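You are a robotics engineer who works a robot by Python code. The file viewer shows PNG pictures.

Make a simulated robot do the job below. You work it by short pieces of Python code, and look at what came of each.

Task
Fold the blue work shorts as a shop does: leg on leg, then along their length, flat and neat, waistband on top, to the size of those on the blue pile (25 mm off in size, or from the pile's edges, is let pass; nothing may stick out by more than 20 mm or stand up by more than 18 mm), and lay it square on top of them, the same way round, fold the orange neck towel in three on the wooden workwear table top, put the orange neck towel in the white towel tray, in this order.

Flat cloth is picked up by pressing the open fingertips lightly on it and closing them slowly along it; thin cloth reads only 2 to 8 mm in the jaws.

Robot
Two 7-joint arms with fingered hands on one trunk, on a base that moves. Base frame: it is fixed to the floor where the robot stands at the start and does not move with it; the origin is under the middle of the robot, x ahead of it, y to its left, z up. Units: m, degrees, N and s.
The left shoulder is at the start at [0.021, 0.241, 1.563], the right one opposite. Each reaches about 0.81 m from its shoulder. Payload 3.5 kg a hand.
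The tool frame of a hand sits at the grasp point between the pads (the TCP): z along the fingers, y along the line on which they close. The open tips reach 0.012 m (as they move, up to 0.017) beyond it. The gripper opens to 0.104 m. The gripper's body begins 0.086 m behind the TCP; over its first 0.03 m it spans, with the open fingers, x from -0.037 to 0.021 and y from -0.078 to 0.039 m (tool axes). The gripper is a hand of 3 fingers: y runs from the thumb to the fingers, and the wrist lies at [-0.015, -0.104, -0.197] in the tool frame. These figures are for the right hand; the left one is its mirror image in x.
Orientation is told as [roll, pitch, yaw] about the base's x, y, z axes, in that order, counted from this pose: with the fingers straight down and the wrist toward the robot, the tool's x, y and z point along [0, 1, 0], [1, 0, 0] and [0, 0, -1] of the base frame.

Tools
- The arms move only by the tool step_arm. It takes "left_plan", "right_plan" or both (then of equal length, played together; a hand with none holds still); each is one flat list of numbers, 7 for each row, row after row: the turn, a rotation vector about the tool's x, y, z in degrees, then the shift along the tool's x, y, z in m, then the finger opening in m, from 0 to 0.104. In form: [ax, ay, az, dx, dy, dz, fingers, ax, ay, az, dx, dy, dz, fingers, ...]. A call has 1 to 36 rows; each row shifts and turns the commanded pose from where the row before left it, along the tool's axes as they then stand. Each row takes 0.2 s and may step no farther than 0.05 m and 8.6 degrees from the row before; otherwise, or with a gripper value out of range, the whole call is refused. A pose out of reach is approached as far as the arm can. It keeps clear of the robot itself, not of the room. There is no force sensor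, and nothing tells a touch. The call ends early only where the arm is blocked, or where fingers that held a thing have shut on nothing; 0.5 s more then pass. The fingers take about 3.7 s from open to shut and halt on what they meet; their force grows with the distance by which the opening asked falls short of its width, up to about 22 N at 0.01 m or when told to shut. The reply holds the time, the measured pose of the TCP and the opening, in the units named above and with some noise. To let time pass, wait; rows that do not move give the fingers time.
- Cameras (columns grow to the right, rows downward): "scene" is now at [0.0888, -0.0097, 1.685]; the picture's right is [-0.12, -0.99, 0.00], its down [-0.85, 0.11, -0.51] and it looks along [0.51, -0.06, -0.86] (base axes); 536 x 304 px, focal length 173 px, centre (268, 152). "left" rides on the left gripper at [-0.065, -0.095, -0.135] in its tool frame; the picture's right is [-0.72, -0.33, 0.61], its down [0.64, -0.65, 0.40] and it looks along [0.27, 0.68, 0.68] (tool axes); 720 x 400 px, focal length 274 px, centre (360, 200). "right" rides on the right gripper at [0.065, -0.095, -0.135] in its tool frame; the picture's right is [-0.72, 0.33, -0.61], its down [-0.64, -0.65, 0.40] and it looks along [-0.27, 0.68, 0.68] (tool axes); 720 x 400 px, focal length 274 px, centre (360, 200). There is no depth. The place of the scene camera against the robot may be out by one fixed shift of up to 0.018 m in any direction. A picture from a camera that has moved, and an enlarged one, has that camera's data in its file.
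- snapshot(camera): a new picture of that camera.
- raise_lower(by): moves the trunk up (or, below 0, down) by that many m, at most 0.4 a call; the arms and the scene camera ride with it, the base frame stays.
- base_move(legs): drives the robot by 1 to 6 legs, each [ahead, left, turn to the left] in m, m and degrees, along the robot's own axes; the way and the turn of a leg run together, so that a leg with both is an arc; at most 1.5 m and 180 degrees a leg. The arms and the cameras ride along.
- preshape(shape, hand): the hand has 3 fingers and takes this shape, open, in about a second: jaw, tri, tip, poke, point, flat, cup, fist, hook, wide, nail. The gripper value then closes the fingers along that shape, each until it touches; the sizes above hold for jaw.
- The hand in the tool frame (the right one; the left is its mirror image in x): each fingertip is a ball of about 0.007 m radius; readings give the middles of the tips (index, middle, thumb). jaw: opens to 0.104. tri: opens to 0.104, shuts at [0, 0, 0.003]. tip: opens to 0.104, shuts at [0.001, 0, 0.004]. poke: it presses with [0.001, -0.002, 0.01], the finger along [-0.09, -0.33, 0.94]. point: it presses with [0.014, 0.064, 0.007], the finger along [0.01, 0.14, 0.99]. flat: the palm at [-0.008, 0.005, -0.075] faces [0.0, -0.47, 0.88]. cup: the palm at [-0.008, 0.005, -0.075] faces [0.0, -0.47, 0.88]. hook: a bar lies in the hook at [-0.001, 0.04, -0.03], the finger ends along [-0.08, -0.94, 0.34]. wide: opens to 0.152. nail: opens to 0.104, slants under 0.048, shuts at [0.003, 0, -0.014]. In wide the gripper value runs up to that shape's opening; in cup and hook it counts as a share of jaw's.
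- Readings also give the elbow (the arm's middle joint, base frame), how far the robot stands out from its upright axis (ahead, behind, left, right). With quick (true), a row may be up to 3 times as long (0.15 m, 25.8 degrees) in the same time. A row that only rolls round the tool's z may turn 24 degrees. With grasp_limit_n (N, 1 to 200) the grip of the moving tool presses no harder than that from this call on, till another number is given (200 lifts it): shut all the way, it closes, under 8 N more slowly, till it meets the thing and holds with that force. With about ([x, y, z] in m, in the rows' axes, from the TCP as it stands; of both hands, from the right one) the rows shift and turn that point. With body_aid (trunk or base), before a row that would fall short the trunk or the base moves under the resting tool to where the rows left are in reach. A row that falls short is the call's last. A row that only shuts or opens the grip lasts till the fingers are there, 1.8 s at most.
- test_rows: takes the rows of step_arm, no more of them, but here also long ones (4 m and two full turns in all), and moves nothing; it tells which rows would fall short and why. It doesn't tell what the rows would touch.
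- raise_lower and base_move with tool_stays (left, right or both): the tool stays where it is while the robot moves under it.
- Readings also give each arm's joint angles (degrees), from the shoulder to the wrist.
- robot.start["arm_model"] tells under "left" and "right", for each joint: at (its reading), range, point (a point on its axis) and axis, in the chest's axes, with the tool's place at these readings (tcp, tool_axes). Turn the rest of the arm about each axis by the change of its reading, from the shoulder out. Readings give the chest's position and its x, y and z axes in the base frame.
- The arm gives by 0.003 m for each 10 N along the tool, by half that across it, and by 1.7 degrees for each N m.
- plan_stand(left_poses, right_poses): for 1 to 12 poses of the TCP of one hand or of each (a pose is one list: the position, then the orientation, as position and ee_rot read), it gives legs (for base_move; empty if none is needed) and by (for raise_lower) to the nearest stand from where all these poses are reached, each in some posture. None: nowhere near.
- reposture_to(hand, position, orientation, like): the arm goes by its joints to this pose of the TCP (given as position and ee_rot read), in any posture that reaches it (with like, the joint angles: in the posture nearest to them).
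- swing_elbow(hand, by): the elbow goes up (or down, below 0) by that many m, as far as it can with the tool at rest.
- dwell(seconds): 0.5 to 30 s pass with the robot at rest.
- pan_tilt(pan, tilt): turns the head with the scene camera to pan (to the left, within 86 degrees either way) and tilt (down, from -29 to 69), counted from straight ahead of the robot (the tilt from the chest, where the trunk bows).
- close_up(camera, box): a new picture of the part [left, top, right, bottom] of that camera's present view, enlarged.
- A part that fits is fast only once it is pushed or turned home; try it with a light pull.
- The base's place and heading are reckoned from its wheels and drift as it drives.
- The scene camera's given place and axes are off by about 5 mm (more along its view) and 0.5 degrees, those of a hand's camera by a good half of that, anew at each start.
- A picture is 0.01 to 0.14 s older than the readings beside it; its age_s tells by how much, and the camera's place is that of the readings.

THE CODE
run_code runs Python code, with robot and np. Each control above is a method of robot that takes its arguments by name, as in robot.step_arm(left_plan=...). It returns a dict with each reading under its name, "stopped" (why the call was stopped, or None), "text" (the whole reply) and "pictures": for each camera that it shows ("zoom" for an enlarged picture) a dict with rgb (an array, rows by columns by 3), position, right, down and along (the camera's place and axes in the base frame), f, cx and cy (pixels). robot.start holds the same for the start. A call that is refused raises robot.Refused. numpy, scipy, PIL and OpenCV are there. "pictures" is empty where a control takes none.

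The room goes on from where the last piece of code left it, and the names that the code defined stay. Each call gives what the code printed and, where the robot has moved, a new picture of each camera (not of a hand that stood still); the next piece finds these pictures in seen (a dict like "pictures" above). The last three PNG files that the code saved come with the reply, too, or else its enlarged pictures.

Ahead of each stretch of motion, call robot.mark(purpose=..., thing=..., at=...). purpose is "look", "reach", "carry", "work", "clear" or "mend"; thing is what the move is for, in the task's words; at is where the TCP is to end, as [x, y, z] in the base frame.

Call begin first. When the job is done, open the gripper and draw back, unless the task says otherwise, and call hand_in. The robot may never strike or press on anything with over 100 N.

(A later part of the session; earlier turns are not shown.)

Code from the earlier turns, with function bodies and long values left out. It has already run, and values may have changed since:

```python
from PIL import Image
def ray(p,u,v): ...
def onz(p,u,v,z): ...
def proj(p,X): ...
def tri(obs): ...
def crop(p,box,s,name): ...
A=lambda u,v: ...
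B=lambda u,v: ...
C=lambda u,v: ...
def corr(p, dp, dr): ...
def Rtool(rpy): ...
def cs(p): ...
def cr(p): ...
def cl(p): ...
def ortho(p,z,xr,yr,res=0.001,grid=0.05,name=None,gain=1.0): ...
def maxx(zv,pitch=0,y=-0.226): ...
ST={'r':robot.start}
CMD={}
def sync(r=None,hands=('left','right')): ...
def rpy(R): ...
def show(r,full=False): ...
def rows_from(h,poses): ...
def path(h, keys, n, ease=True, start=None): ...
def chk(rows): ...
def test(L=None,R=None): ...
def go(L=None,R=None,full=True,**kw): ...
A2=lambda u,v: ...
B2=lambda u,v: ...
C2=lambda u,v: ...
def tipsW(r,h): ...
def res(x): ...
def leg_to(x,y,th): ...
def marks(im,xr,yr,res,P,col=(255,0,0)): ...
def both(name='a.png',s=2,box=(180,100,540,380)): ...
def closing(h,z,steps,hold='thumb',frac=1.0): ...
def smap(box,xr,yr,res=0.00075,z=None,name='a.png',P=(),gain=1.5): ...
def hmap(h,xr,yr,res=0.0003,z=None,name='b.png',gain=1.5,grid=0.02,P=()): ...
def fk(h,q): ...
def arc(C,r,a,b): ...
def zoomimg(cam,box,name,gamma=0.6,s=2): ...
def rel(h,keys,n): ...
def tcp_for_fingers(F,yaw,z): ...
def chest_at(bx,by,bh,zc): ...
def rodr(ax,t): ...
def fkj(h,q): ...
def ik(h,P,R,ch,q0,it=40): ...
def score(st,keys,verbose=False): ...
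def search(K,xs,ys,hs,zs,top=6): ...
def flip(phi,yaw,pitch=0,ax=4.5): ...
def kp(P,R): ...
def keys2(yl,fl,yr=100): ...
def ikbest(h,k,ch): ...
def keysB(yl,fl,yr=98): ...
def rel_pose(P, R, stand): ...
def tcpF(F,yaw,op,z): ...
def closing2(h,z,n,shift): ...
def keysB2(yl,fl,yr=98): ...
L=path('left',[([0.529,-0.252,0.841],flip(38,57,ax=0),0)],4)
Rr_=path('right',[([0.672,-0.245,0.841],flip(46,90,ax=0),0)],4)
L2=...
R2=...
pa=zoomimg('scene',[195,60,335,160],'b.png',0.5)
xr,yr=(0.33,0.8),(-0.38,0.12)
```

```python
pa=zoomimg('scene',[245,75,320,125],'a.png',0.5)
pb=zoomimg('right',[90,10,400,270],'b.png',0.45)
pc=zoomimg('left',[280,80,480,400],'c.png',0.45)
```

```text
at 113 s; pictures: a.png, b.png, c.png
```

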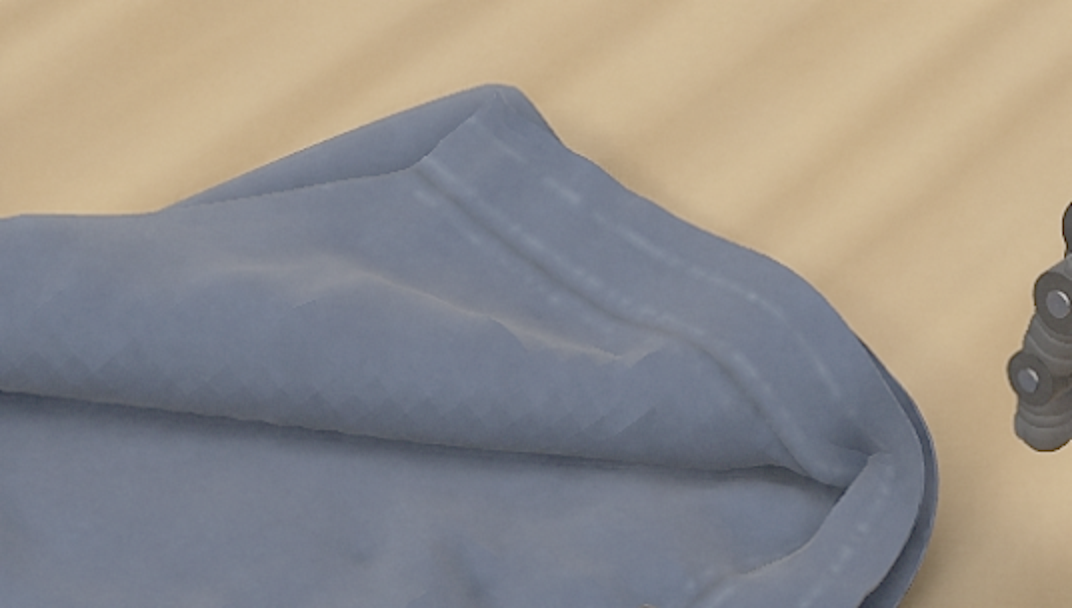

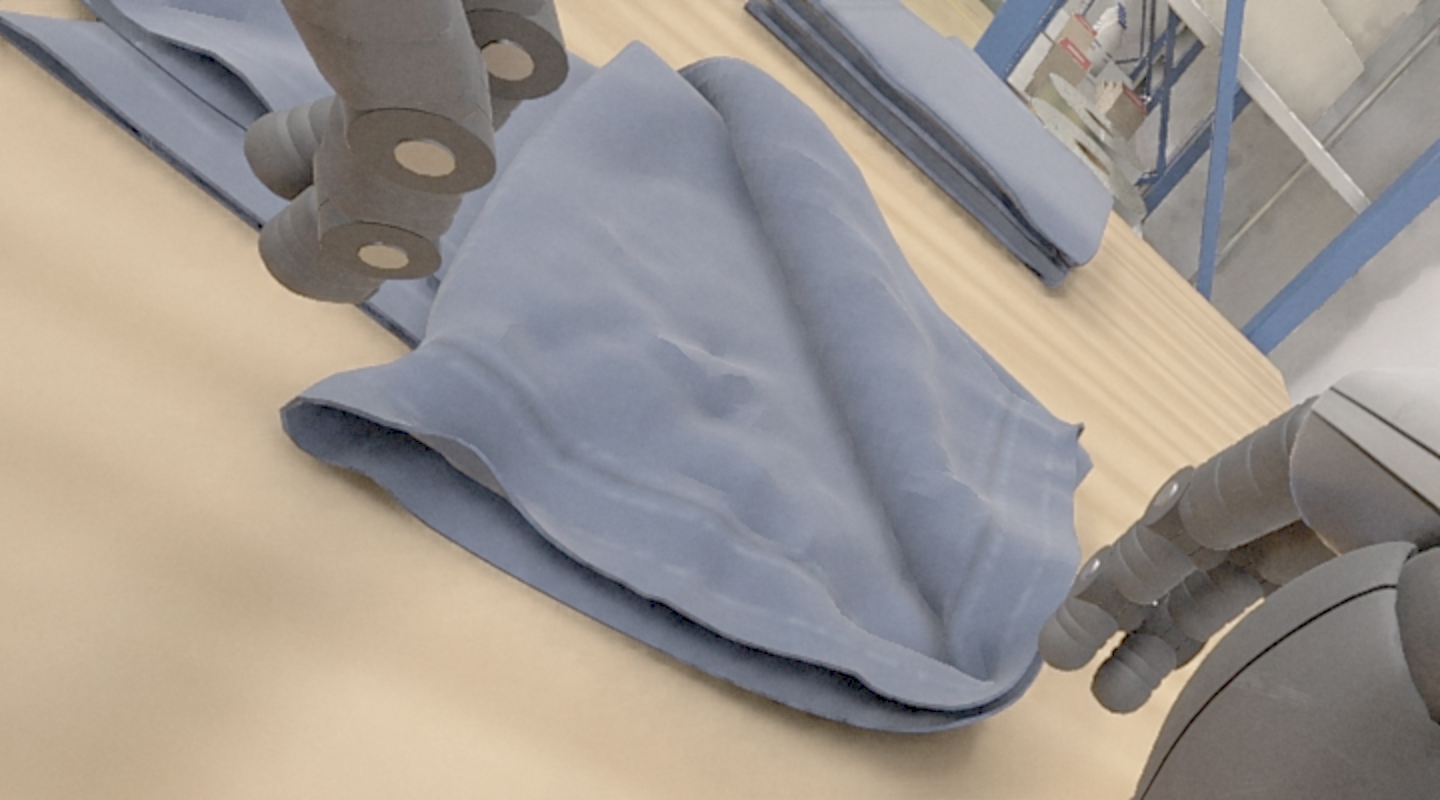

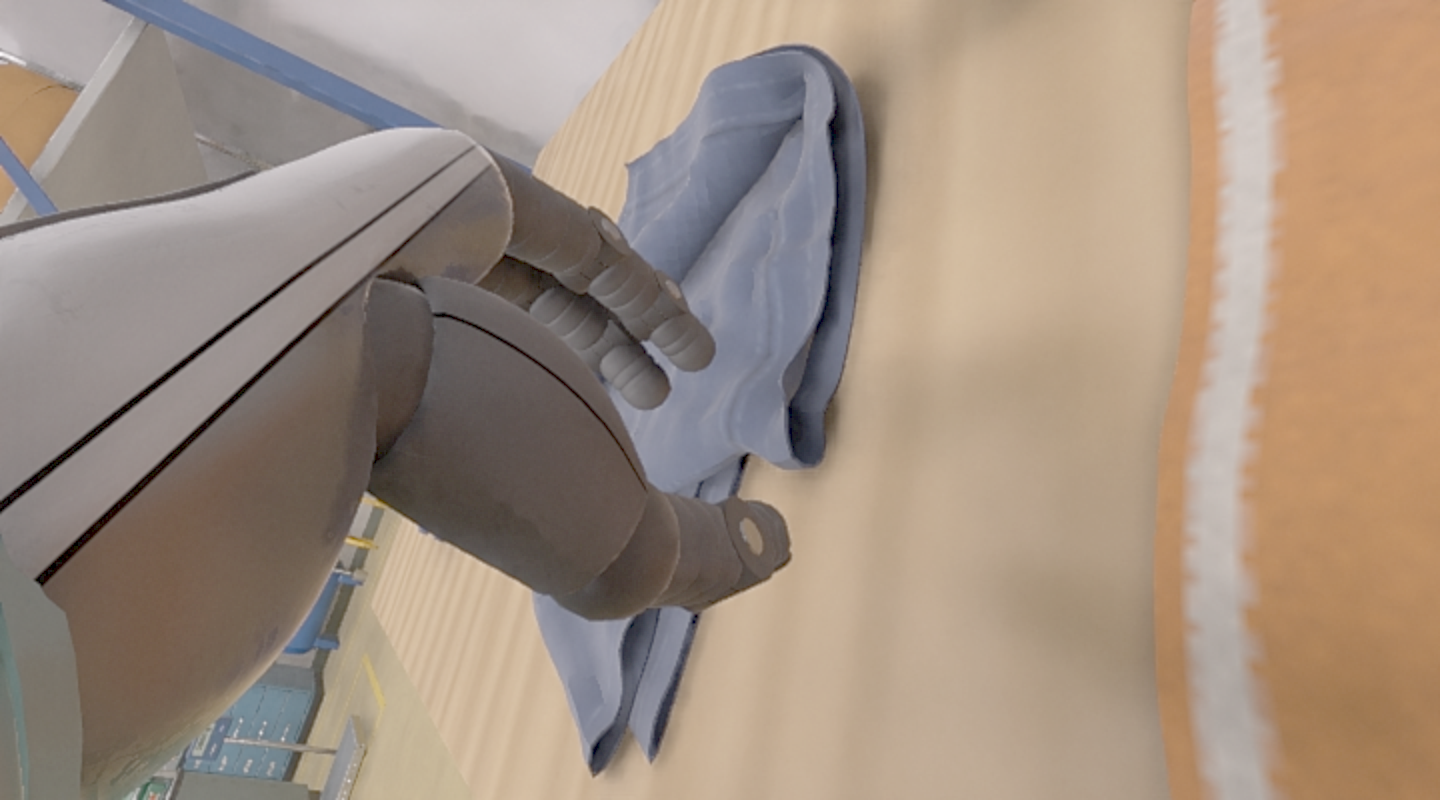

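```python
sA,sB,sC=cs(pa),cr(pb),cl(pc)
def T(*o): 
    X,e=tri([(p,u/2,v/2) for p,u,v in o]); return X.round(4),[list(x) for x in e]
print('corner',T((sA,497,92),(sB,1082,425),(sC,626,164)))
print('corner hands',T((sB,1082,425),(sC,626,164)))
print('seam',T((sA,418,165),(sB,1012,397)))
print('valley far',T((sA,845,488),(sB,945,645),(sC,803,118)))
print('U waist corner',T((sB,285,412),(sC,812,465)))
print('L hem corner',T((sB,0,18),(sC,652,762)))
pd=zoomimg('scene',[195,60,335,160],'b.png',0.5); sD=cs(pd)
print('U foldnear',T((sD,236,312),(sB,636,42)))
print('flap/foldnear',T((sD,283,279),(sB,700,72)))
print('Uwaist',T((sD,638,558),(sB,285,412),(sC,812,465)))
print('Uhem',T((sD,315,586),(sC,596,775)))
```

```text
corner (array([ 0.6866, -0.096 ,  0.8479]), [[np.float64(-2.9), np.float64(2.0)], [np.float64(-0.0), np.float64(-0.3)], [np.float64(0.1), np.float64(-1.6)]])
corner hands (array([ 0.6885, -0.0882,  0.8448]), [[np.float64(0.1), np.float64(-0.3)], [np.float64(0.2), np.float64(-0.0)]])
seam (array([ 0.6551, -0.0981,  0.8382]), [[np.float64(-1.2), np.float64(3.1)], [np.float64(2.0), np.float64(-0.3)]])
valley far (array([ 0.6661, -0.261 ,  0.8259]), [[np.float64(-9.5), np.float64(4.3)], [np.float64(-2.2), np.float64(4.2)], [np.float64(-2.6), np.float64(-6.3)]])
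U waist corner (array([ 0.5078, -0.3   ,  0.807 ]), [[np.float64(-0.9), np.float64(3.1)], [np.float64(-2.1), np.float64(0.2)]])
L hem corner (array([ 0.3876, -0.2319,  0.7972]), [[np.float64(-0.1), np.float64(0.6)], [np.float64(-0.4), np.float64(-0.0)]])
U foldnear (array([ 0.4418, -0.0483,  0.828 ]), [[np.float64(0.1), np.float64(-0.8)], [np.float64(-1.1), np.float64(0.1)]])
flap/foldnear (array([ 0.4711, -0.0562,  0.8401]), [[np.float64(0.0), np.float64(-0.4)], [np.float64(-0.5), np.float64(0.1)]])
Uwaist (array([ 0.5105, -0.3078,  0.8146]), [[np.float64(-2.5), np.float64(1.5)], [np.float64(-6.3), np.float64(2.8)], [np.float64(-2.6), np.float64(-6.1)]])
Uhem (array([ 0.3787, -0.2201,  0.8146]), [[np.float64(-0.7), np.float64(2.3)], [np.float64(-0.9), np.float64(-3.4)]])
at 113 s; pictures: b.png
```

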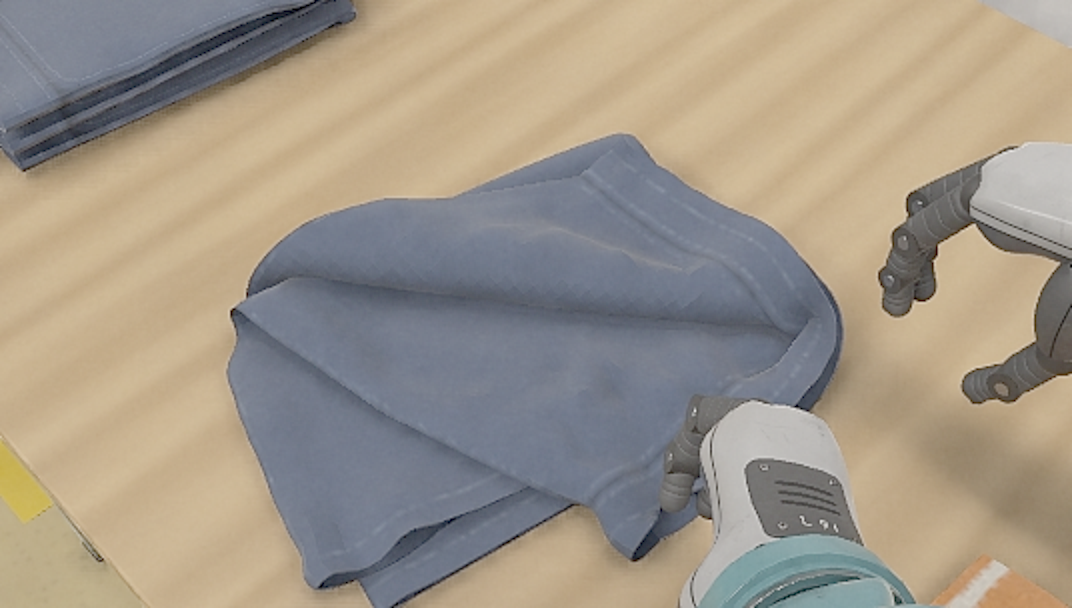

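```python
robot.mark(purpose='mend',thing='blue work shorts',at=[0.666,-0.11,0.84])
L=path('left',[([0.44,-0.27,0.93],[8,-8,48],0.05),([0.335,-0.09,0.93],[0,0,58],0.06)],12)
Rr_=path('right',[([0.672,-0.25,0.905],[0,-8,80],0.045),([0.664,-0.112,0.885],[0,0,72],0.045)],12)
test(L,Rr_)
r=go(L,Rr_)
pb=zoomimg('right',[200,100,460,380],'b.png',0.45)
pc=zoomimg('left',[380,0,720,260],'c.png',0.45)
pa=zoomimg('scene',[195,60,335,160],'a.png',0.5)
```

```text
L (12, np.float64(3.07), np.float64(0.0335))
R (12, np.float64(2.32), np.float64(0.0243))
every row is in reach
left fingertips at the last pose, as now bent (base frame): [[0.354, -0.071, 0.926], [0.34, -0.062, 0.926], [0.32, -0.114, 0.927]]
right fingertips at the last pose, as now bent (base frame): [[0.666, -0.085, 0.881], [0.682, -0.09, 0.881], [0.655, -0.139, 0.882]]
t 115.6 stopped None
  left [0.3347, -0.0906, 0.9301] [-0.1, -0.1, 58.1] open 0.061 elbow [0.083, -0.233, 0.925] q [41.0, 15.5, -21.6, 121.9, 13.0, -110.5, 28.4]
     tips [[-0.0061, 0.0363, 0.0041], [0.0117, 0.0366, 0.0042], [0.0003, -0.0377, 0.0028]] cmd [ 0.335 -0.09   0.93 ]
  right [0.6633, -0.1124, 0.8849] [0.2, 0.1, 72.4] open 0.0445 elbow [0.65, -0.49, 1.022] q [67.6, 16.5, -47.6, 71.8, 35.3, -72.1, 23.3]
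     tips [[0.0059, 0.0298, 0.0034], [-0.011, 0.0283, 0.0047], [-0.0012, -0.03, 0.0031]] cmd [ 0.664 -0.112  0.885]
  base [0.2092, -0.6142, 58.1] out [0.73, 0.24, 0.38, 0.38] chest [0.2419, -0.565, 1.164] [0.5244, 0.8357, -0.1635] travel [-0.258, 0.496]
at 116 s; pictures: scene, right, left, b.png, c.png, a.png
```

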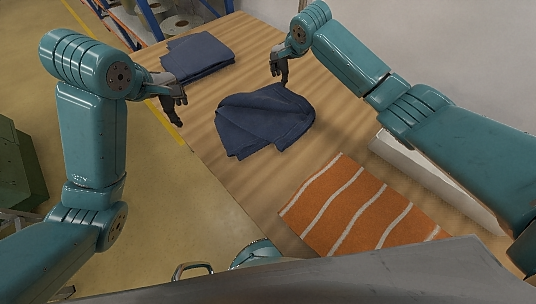

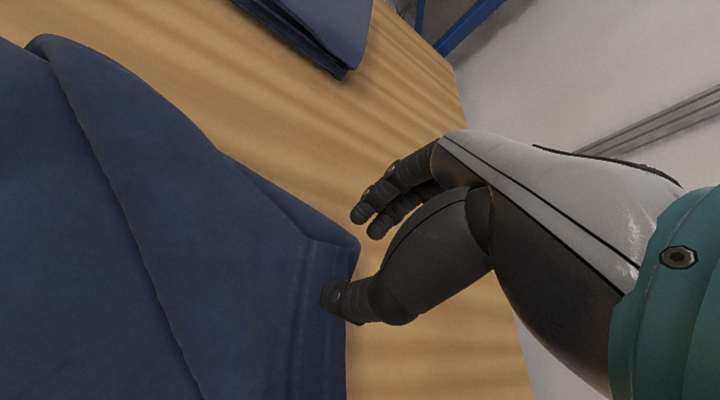

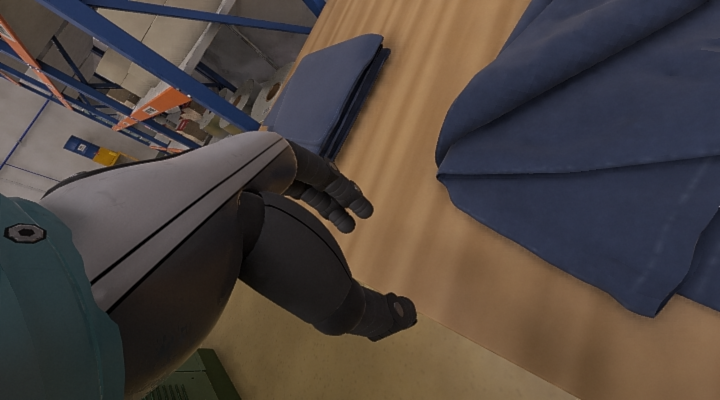

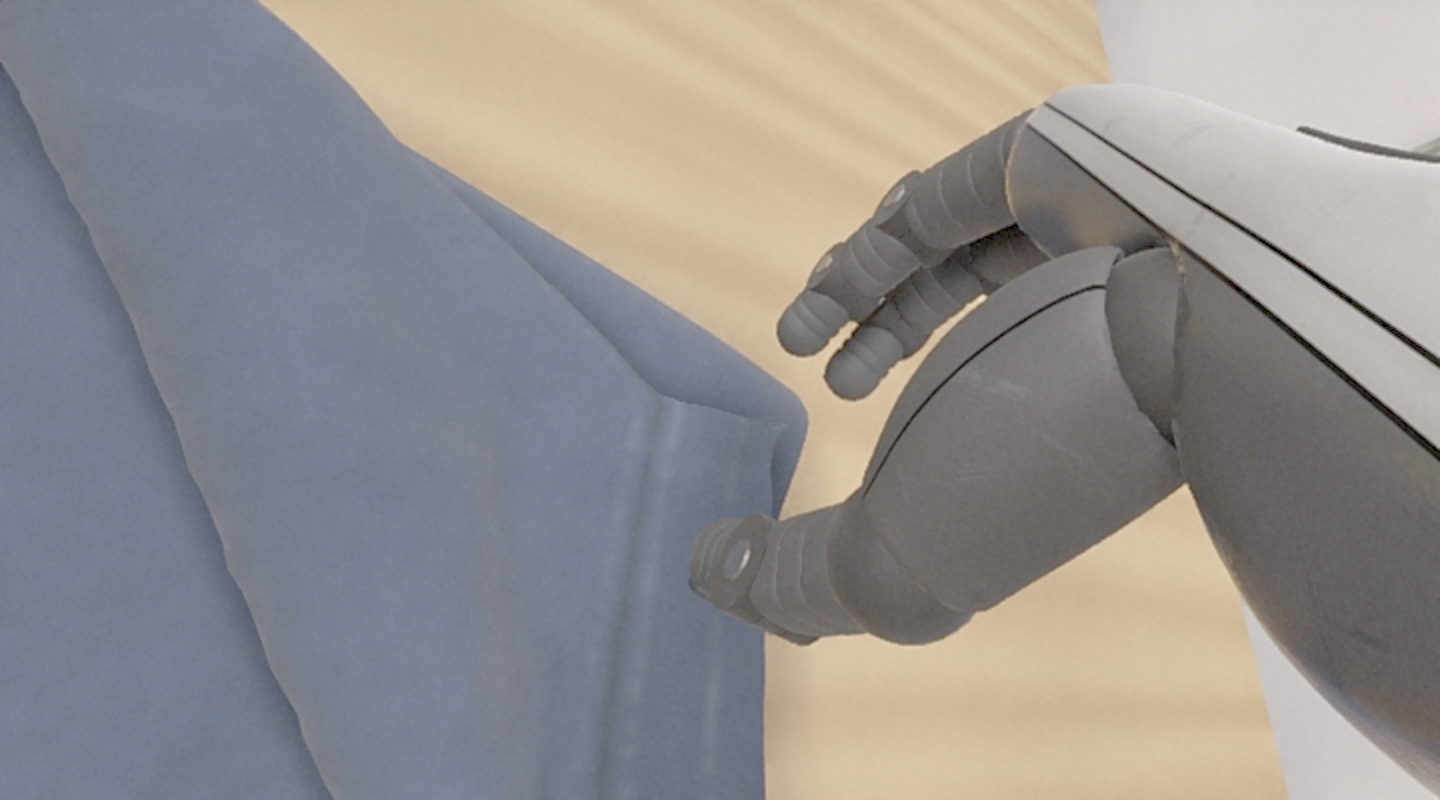

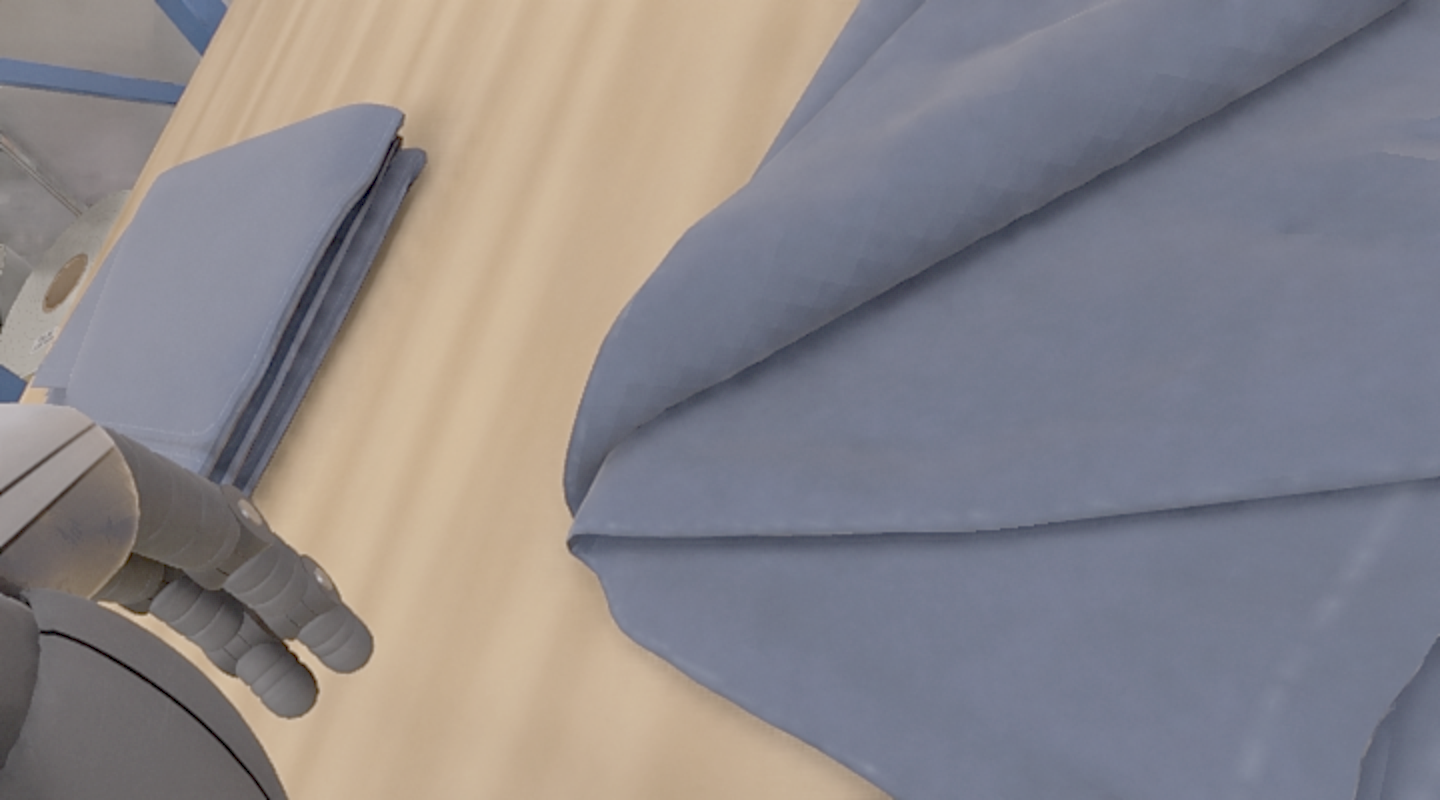

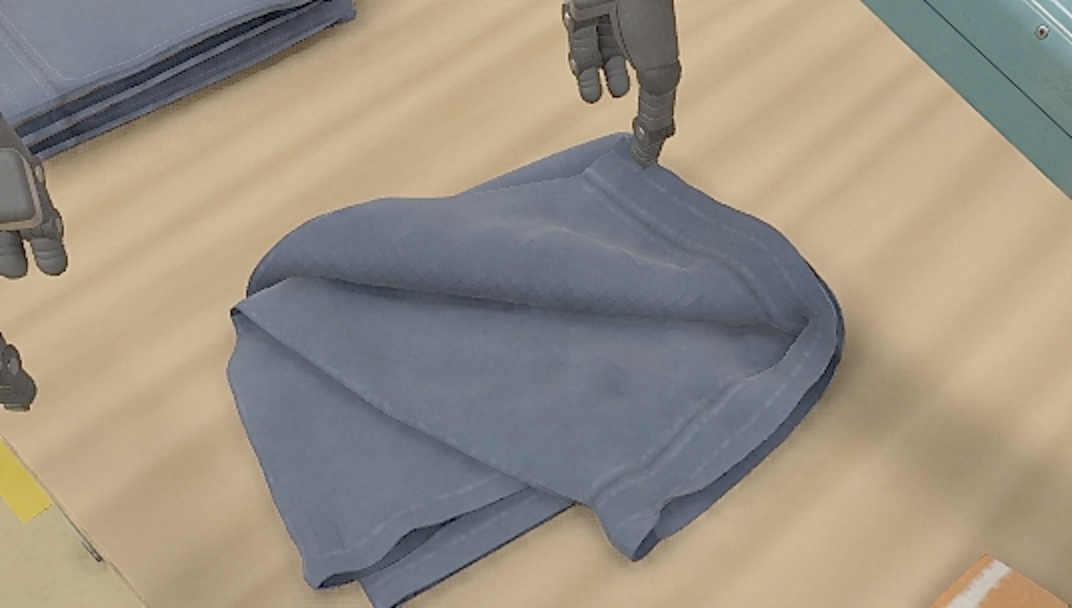

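```python
sE=cr(pb)
print('corner',T((sE,785,428),(sB,1082,425),(sC,626,164)))
print('seam',T((sE,667,398),(sB,1012,397)), T((sE,667,398),(sA,424,160)))
print('under corner',T((sE,806,415),(sB,1090,462)),T((sE,803,408),(sA,508,86)))
print('cross',T((sE,397,140),(sA,160,211)))
print('stitch',T((sE,640,420),(sB,995,403)))
Image.fromarray(marks(ortho(sE,0.84,(0.58,0.74),(-0.2,-0.03),0.0002,0.02,None,1.2),(0.58,0.74),(-0.2,-0.03),0.0002,tipsW(ST['r'],'right'))).save('a.png')
```

```text
corner (array([ 0.6887, -0.0891,  0.8454]), [[np.float64(-1.7), np.float64(-0.6)], [np.float64(0.5), np.float64(-0.2)], [np.float64(0.2), np.float64(-0.5)]])
seam (array([ 0.6564, -0.0875,  0.8325]), [[np.float64(-1.8), np.float64(-0.3)], [np.float64(1.0), np.float64(0.3)]]) (array([ 0.6583, -0.0923,  0.8372]), [[np.float64(3.6), np.float64(6.1)], [np.float64(-6.5), np.float64(-0.3)]])
under corner (array([ 0.7097, -0.0712,  0.8258]), [[np.float64(-1.1), np.float64(-0.1)], [np.float64(0.7), np.float64(0.1)]]) (array([ 0.7214, -0.0626,  0.8131]), [[np.float64(3.7), np.float64(3.0)], [np.float64(-5.0), np.float64(1.7)]])
cross (array([ 0.5713, -0.0763,  0.8615]), [[np.float64(-2.3), np.float64(16.5)], [np.float64(-9.4), np.float64(-9.3)]])
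stitch (array([ 0.6517, -0.0944,  0.8278]), [[np.float64(-2.2), np.float64(-0.4)], [np.float64(1.3), np.float64(0.4)]])
at 116 s; pictures: a.png
```

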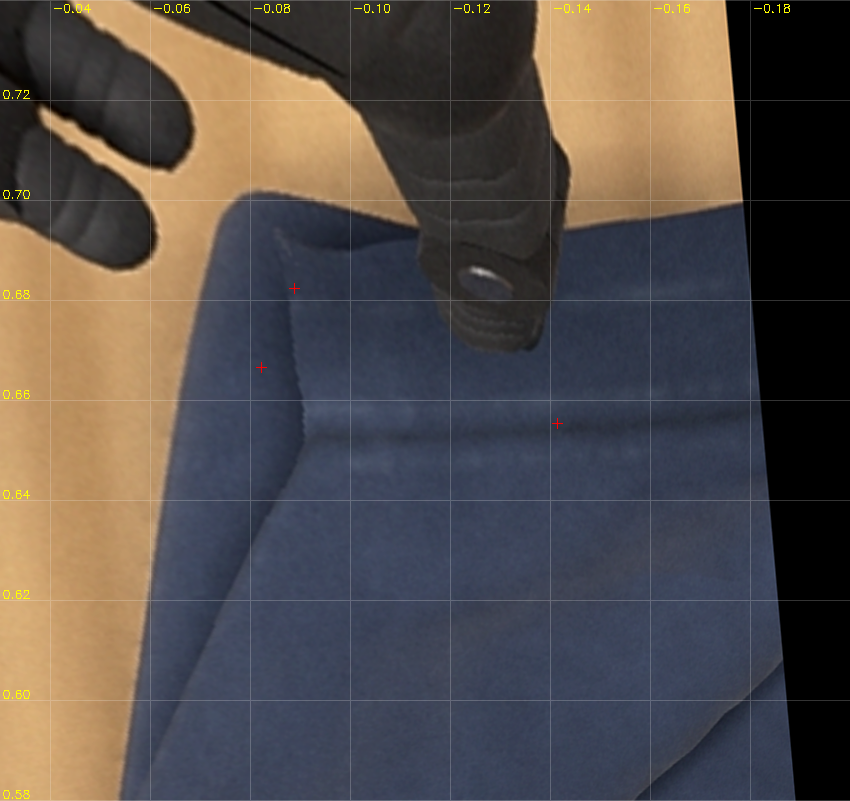

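```python
g=tcpF((0.671,-0.073),80,0.045,0.8345)
Rr_=path('right',[(g+[0,0,0.02],[0,0,80],0.045),(g,None,None)],5)
r=go(None,Rr_,full=False)
pb=zoomimg('right',[250,150,470,350],'a.png',0.45)
```

```text
t 117.0 stopped None
  left [0.3346, -0.0904, 0.9298] [0.0, -0.1, 58.1] open 0.061 elbow [0.083, -0.234, 0.925] q [41.0, 15.5, -21.7, 121.9, 12.9, -110.4, 28.3]
  right [0.6655, -0.1027, 0.8344] [0.2, 0.1, 79.8] open 0.0445 elbow [0.639, -0.486, 1.012] q [65.7, 14.4, -48.2, 61.6, 39.6, -61.8, 10.8]
  base [0.2092, -0.6142, 58.1] out [0.74, 0.24, 0.38, 0.37] chest [0.2418, -0.5649, 1.1641] [0.5244, 0.8357, -0.1634] travel [-0.258, 0.496]
at 117 s; pictures: scene, right, a.png
```

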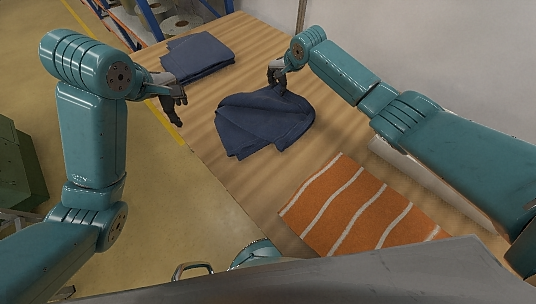

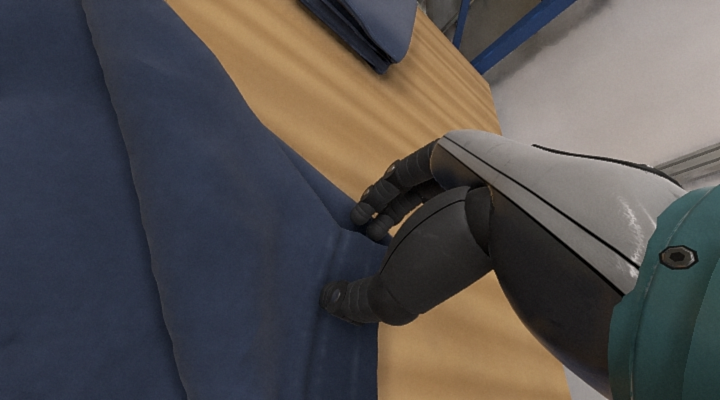

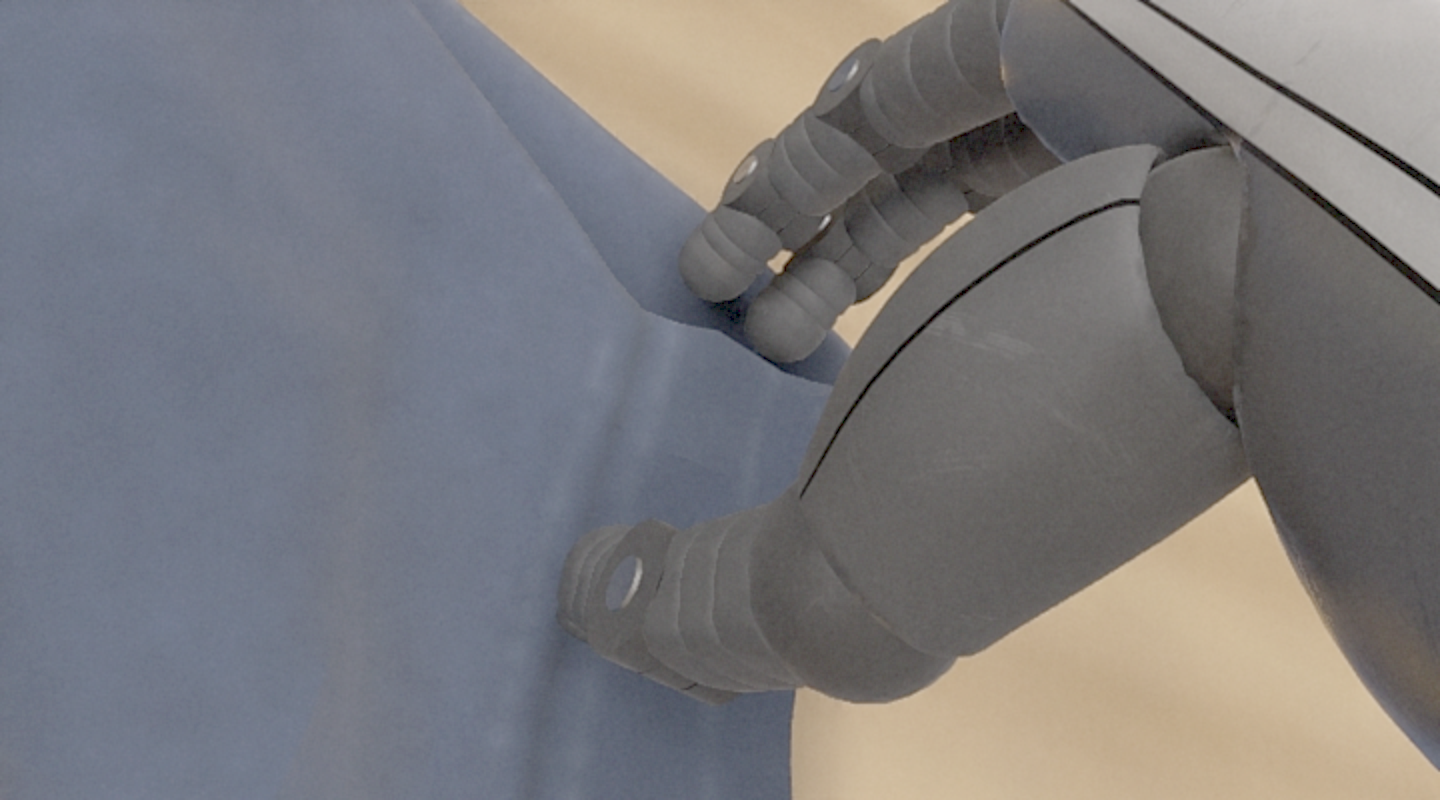

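```python
Rr_=[(CMD['right'][0]-[0,0,0.004],CMD['right'][1],0.045)]+closing2('right',0.8305,9,0.012); Rr_+=[Rr_[-1]]*2
r=go(None,Rr_)
pb=zoomimg('right',[250,150,470,350],'a.png',0.45)
```

```text
t 119.9 stopped None
  left [0.3346, -0.0904, 0.9298] [0.0, -0.1, 58.1] open 0.061 elbow [0.083, -0.234, 0.925] q [41.0, 15.5, -21.7, 121.9, 12.9, -110.4, 28.3]
     tips [[-0.0061, 0.0363, 0.0041], [0.0117, 0.0366, 0.0042], [0.0003, -0.0377, 0.0028]] cmd [ 0.335 -0.09   0.93 ]
  right [0.6636, -0.1137, 0.8307] [0.2, 0.1, 79.8] open 0.0062 elbow [0.644, -0.497, 1.004] q [63.7, 16.3, -48.1, 65.9, 39.0, -62.8, 12.3]
     tips [[0.005, 0.01, 0.0034], [-0.0103, 0.0064, 0.0024], [-0.0006, -0.0018, -0.0003]] cmd [ 0.6638 -0.1141  0.8305]
  base [0.2092, -0.6142, 58.1] out [0.72, 0.24, 0.38, 0.38] chest [0.2418, -0.5649, 1.1641] [0.5244, 0.8357, -0.1634] travel [-0.258, 0.496]
at 120 s; pictures: scene, right, a.png
```

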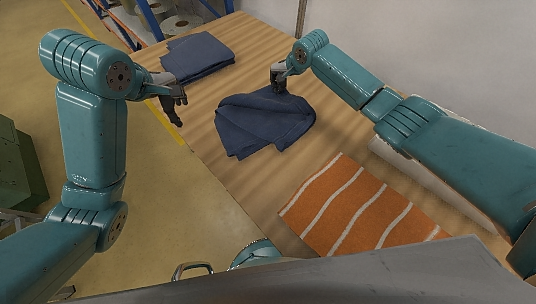

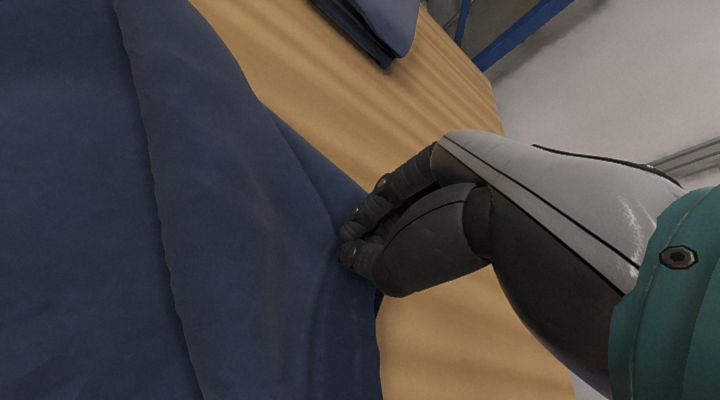

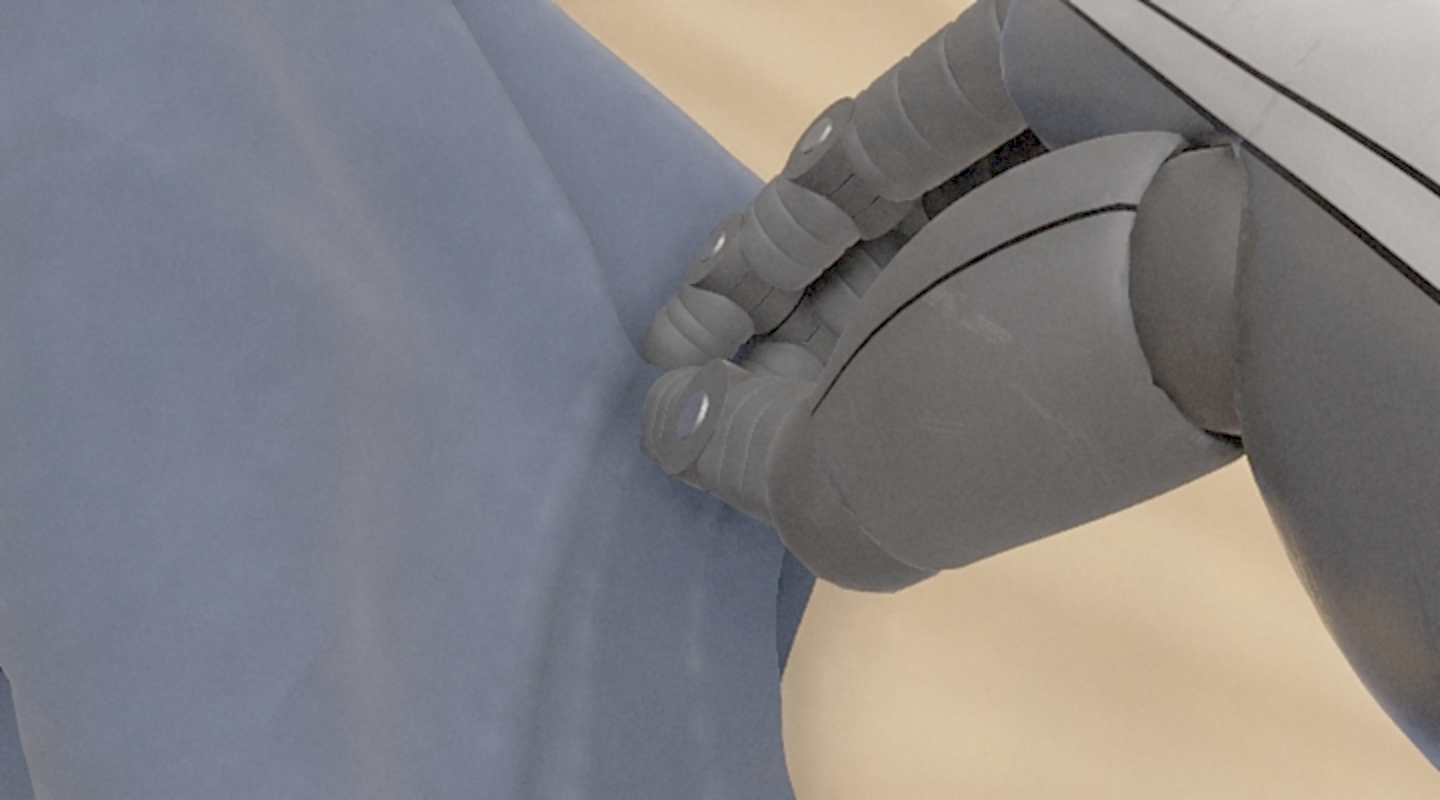

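```python
robot.mark(purpose='mend',thing='blue work shorts',at=[0.523,-0.26,0.845])
Rr_=path('right',[([0.652,-0.122,0.865],flip(5,78,ax=-46),0),([0.615,-0.150,0.920],flip(15,72,ax=-46),0),([0.578,-0.183,0.938],flip(25,66,ax=-46),0)],11)
r=go(None,Rr_)
pa=zoomimg('scene',[195,40,335,160],'a.png',0.5)
```

```text
t 123.0 stopped None
  left [0.3347, -0.0904, 0.9298] [0.0, -0.1, 58.1] open 0.061 elbow [0.083, -0.233, 0.925] q [41.0, 15.4, -21.7, 121.9, 12.9, -110.4, 28.3]
     tips [[-0.0061, 0.0363, 0.0041], [0.0117, 0.0366, 0.0042], [0.0003, -0.0377, 0.0028]] cmd [ 0.335 -0.09   0.93 ]
  right [0.5777, -0.1834, 0.9385] [-9.9, -23.0, 68.3] open 0.0028 elbow [0.645, -0.544, 0.964] q [53.4, 21.8, -55.2, 117.4, -1.3, -89.3, 46.8]
     tips [[0.0088, 0.0068, 0.0028], [-0.012, 0.0065, 0.0023], [0.0004, -0.0016, 0.0006]] cmd [ 0.578 -0.183  0.938]
  base [0.2092, -0.6142, 58.1] out [0.6, 0.24, 0.38, 0.4] chest [0.2419, -0.5648, 1.1639] [0.5243, 0.8356, -0.1637] travel [-0.258, 0.496]
at 124 s; pictures: scene, right, a.png
```

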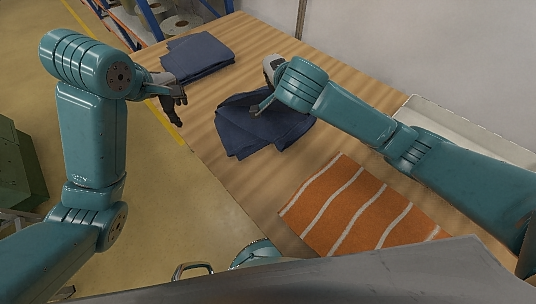

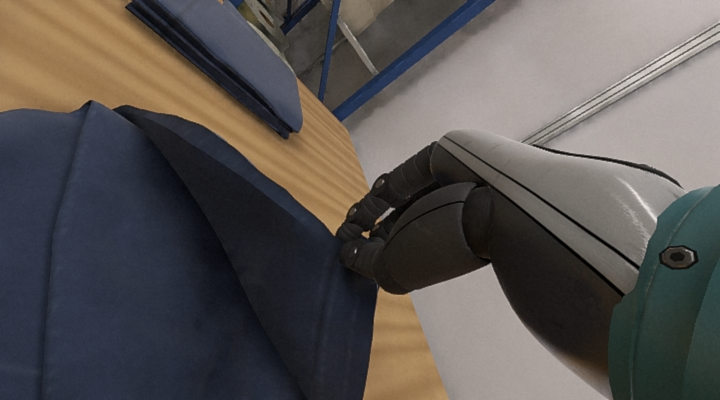

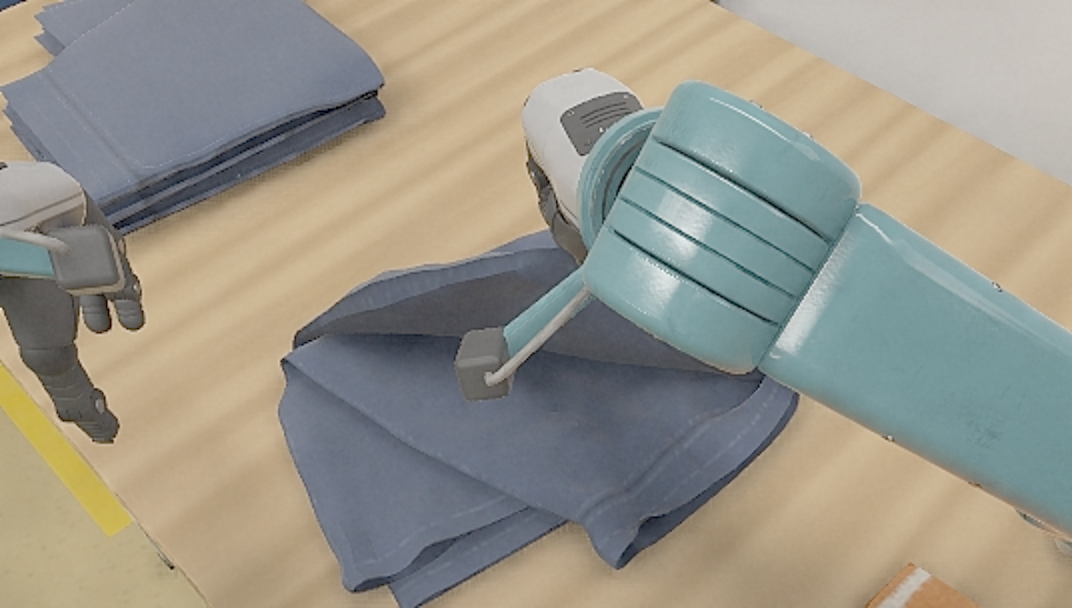

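```python
Rr_=path('right',[([0.548,-0.222,0.900],flip(35,64,ax=-46),0),([0.527,-0.252,0.862],flip(44,62,ax=-46),0)],10)
test(None,Rr_)
r=go(None,Rr_)
pa=zoomimg('scene',[195,40,335,160],'a.png',0.5)
pc=zoomimg('left',[380,0,720,330],'c.png',0.45)
```

```text
R (10, np.float64(2.56), np.float64(0.0149))
every row is in reach
right fingertips at the last pose, as now bent (base frame): [[0.523, -0.241, 0.863], [0.54, -0.253, 0.867], [0.526, -0.253, 0.86]]
t 126.0 stopped None
  left [0.3345, -0.0904, 0.9296] [0.0, -0.1, 58.1] open 0.061 elbow [0.083, -0.234, 0.925] q [40.9, 15.5, -21.7, 121.8, 12.9, -110.3, 28.3]
     tips [[-0.0061, 0.0363, 0.0041], [0.0117, 0.0366, 0.0042], [0.0003, -0.0377, 0.0028]] cmd [ 0.335 -0.09   0.93 ]
  right [0.5264, -0.252, 0.8625] [-16.7, -41.5, 68.6] open 0.0028 elbow [0.615, -0.619, 0.909] q [35.7, 25.4, -76.1, 121.0, -47.0, -86.9, 65.7]
     tips [[0.0088, 0.0068, 0.0028], [-0.012, 0.0065, 0.0023], [0.0018, -0.001, -0.0004]] cmd [ 0.527 -0.252  0.862]
  base [0.2092, -0.6142, 58.1] out [0.58, 0.24, 0.38, 0.41] chest [0.2417, -0.565, 1.1644] [0.5244, 0.8357, -0.1631] travel [-0.258, 0.496]
at 126 s; pictures: scene, right, a.png, c.png
```

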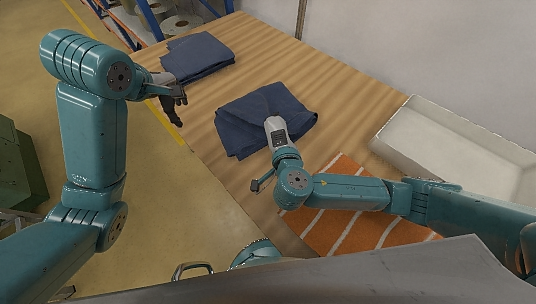

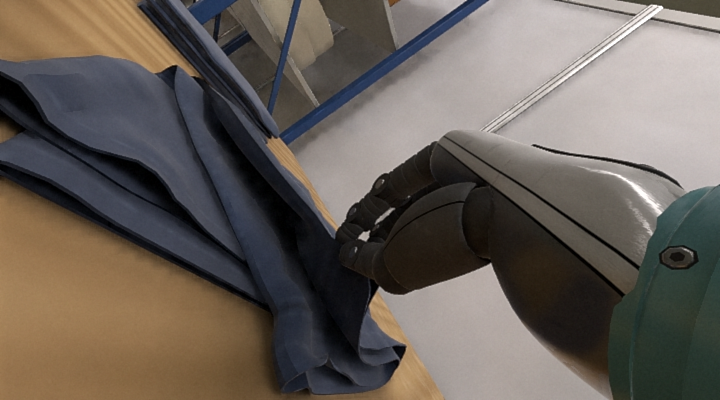

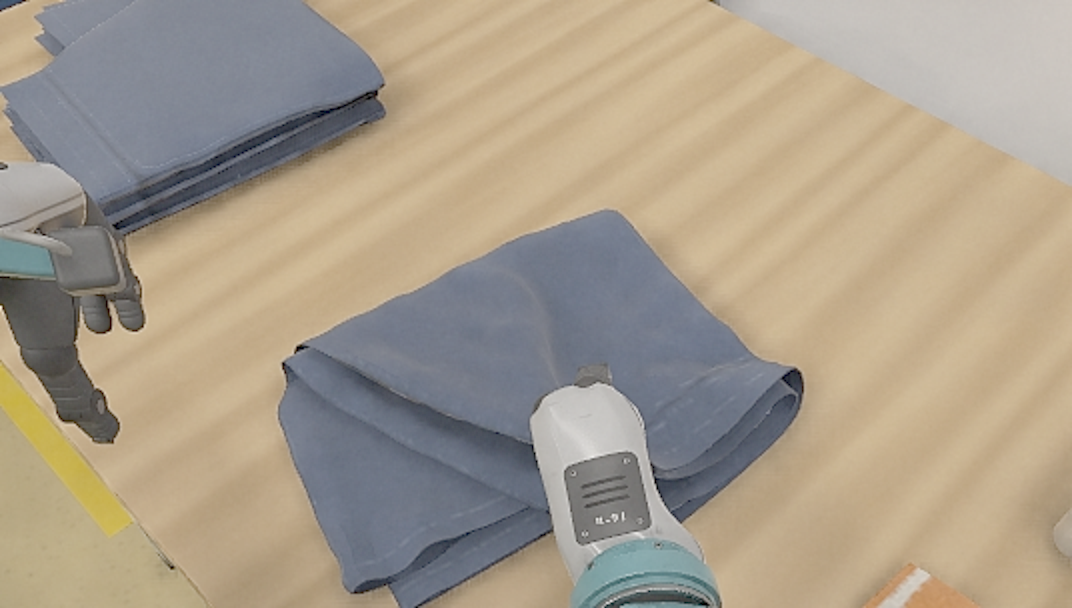

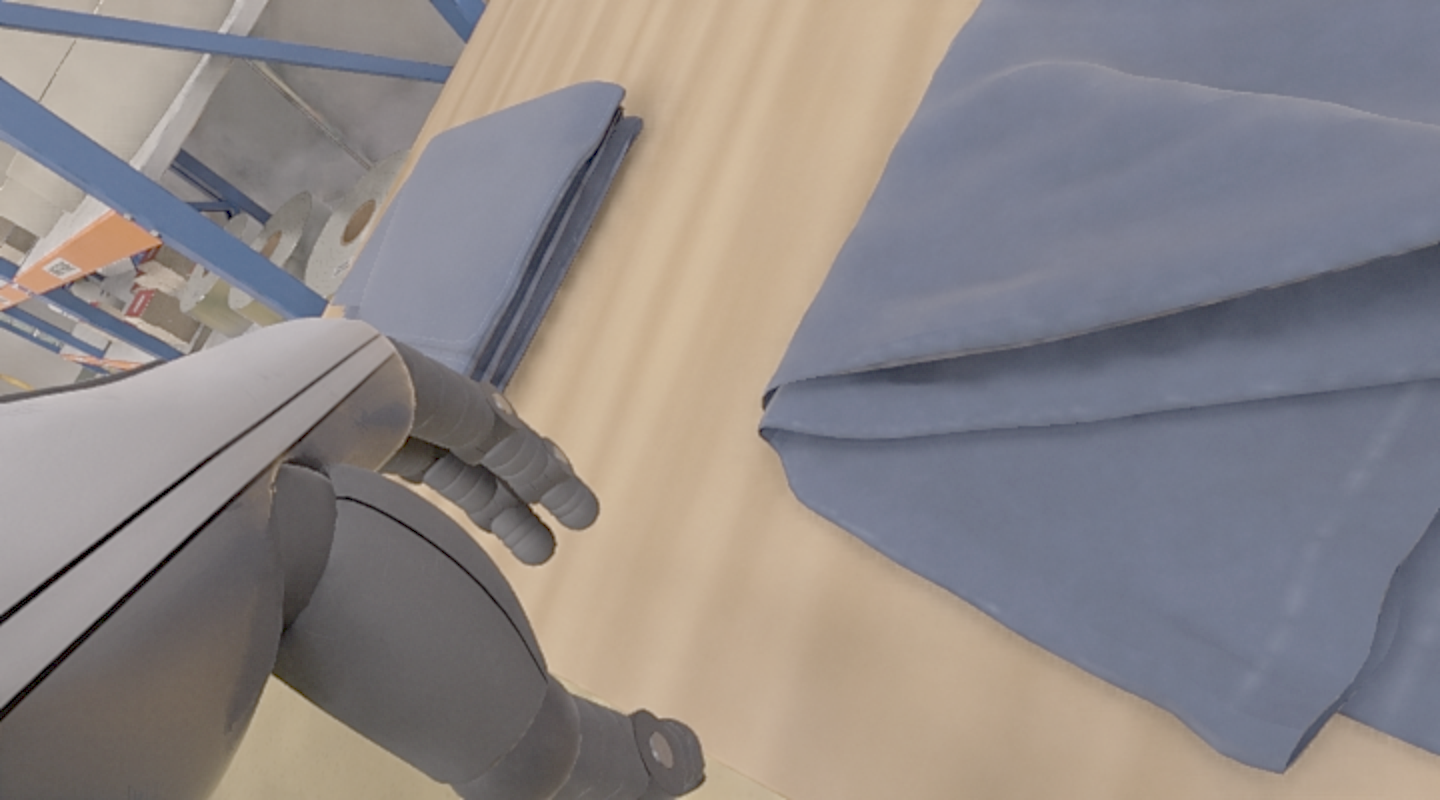

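```python
Rr_=path('right',[([0.517,-0.274,0.842],flip(40,64,ax=-46),0)],5)
R2=path('right',[([0.512,-0.284,0.839],flip(34,66,ax=-46),0.02,1),([0.503,-0.310,0.835],flip(24,70,ax=-46),0.03,1),([0.500,-0.325,0.850],flip(16,74,ax=-46),0.04,0.7),([0.55,-0.30,0.93],[0,-3,85],0.05,1.6)],16,start=Rr_[-1])
for i in range(len(R2)): R2[i]=(R2[i][0],R2[i][1],min(0.06,0.012+0.005*i))
test(None,Rr_+R2)
r=go(None,Rr_+R2)
pa=zoomimg('scene',[195,60,335,160],'b.png',0.5)
xr,yr=(0.33,0.8),(-0.38,0.12)
Image.fromarray(ortho(cs(pa),0.825,xr,yr,0.0005,0.05,None,1.8)).save('a.png')
```

```text
R (21, np.float64(4.49), np.float64(0.0179))
every row is in reach
right fingertips at the last pose, as now bent (base frame): [[0.541, -0.292, 0.928], [0.562, -0.295, 0.928], [0.549, -0.302, 0.93]]
t 130.9 stopped None
  left [0.3346, -0.0905, 0.9298] [0.0, -0.1, 58.1] open 0.061 elbow [0.083, -0.234, 0.925] q [41.0, 15.5, -21.7, 121.9, 12.9, -110.4, 28.3]
     tips [[-0.0061, 0.0363, 0.0041], [0.0117, 0.0366, 0.0042], [0.0003, -0.0377, 0.0028]] cmd [ 0.335 -0.09   0.93 ]
  right [0.5498, -0.3, 0.9303] [-0.1, -3.0, 84.9] open 0.0582 elbow [0.701, -0.616, 0.993] q [51.9, 39.3, -45.5, 133.8, 40.5, -90.2, 39.7]
     tips [[0.0063, 0.0376, 0.0042], [-0.0101, 0.0367, 0.0037], [0.0001, -0.0371, 0.003]] cmd [ 0.55 -0.3   0.93]
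  base [0.2092, -0.6142, 58.1] out [0.58, 0.24, 0.38, 0.49] chest [0.2418, -0.565, 1.1641] [0.5244, 0.8357, -0.1634] travel [-0.258, 0.496]
at 131 s; pictures: scene, right, b.png, a.png
```

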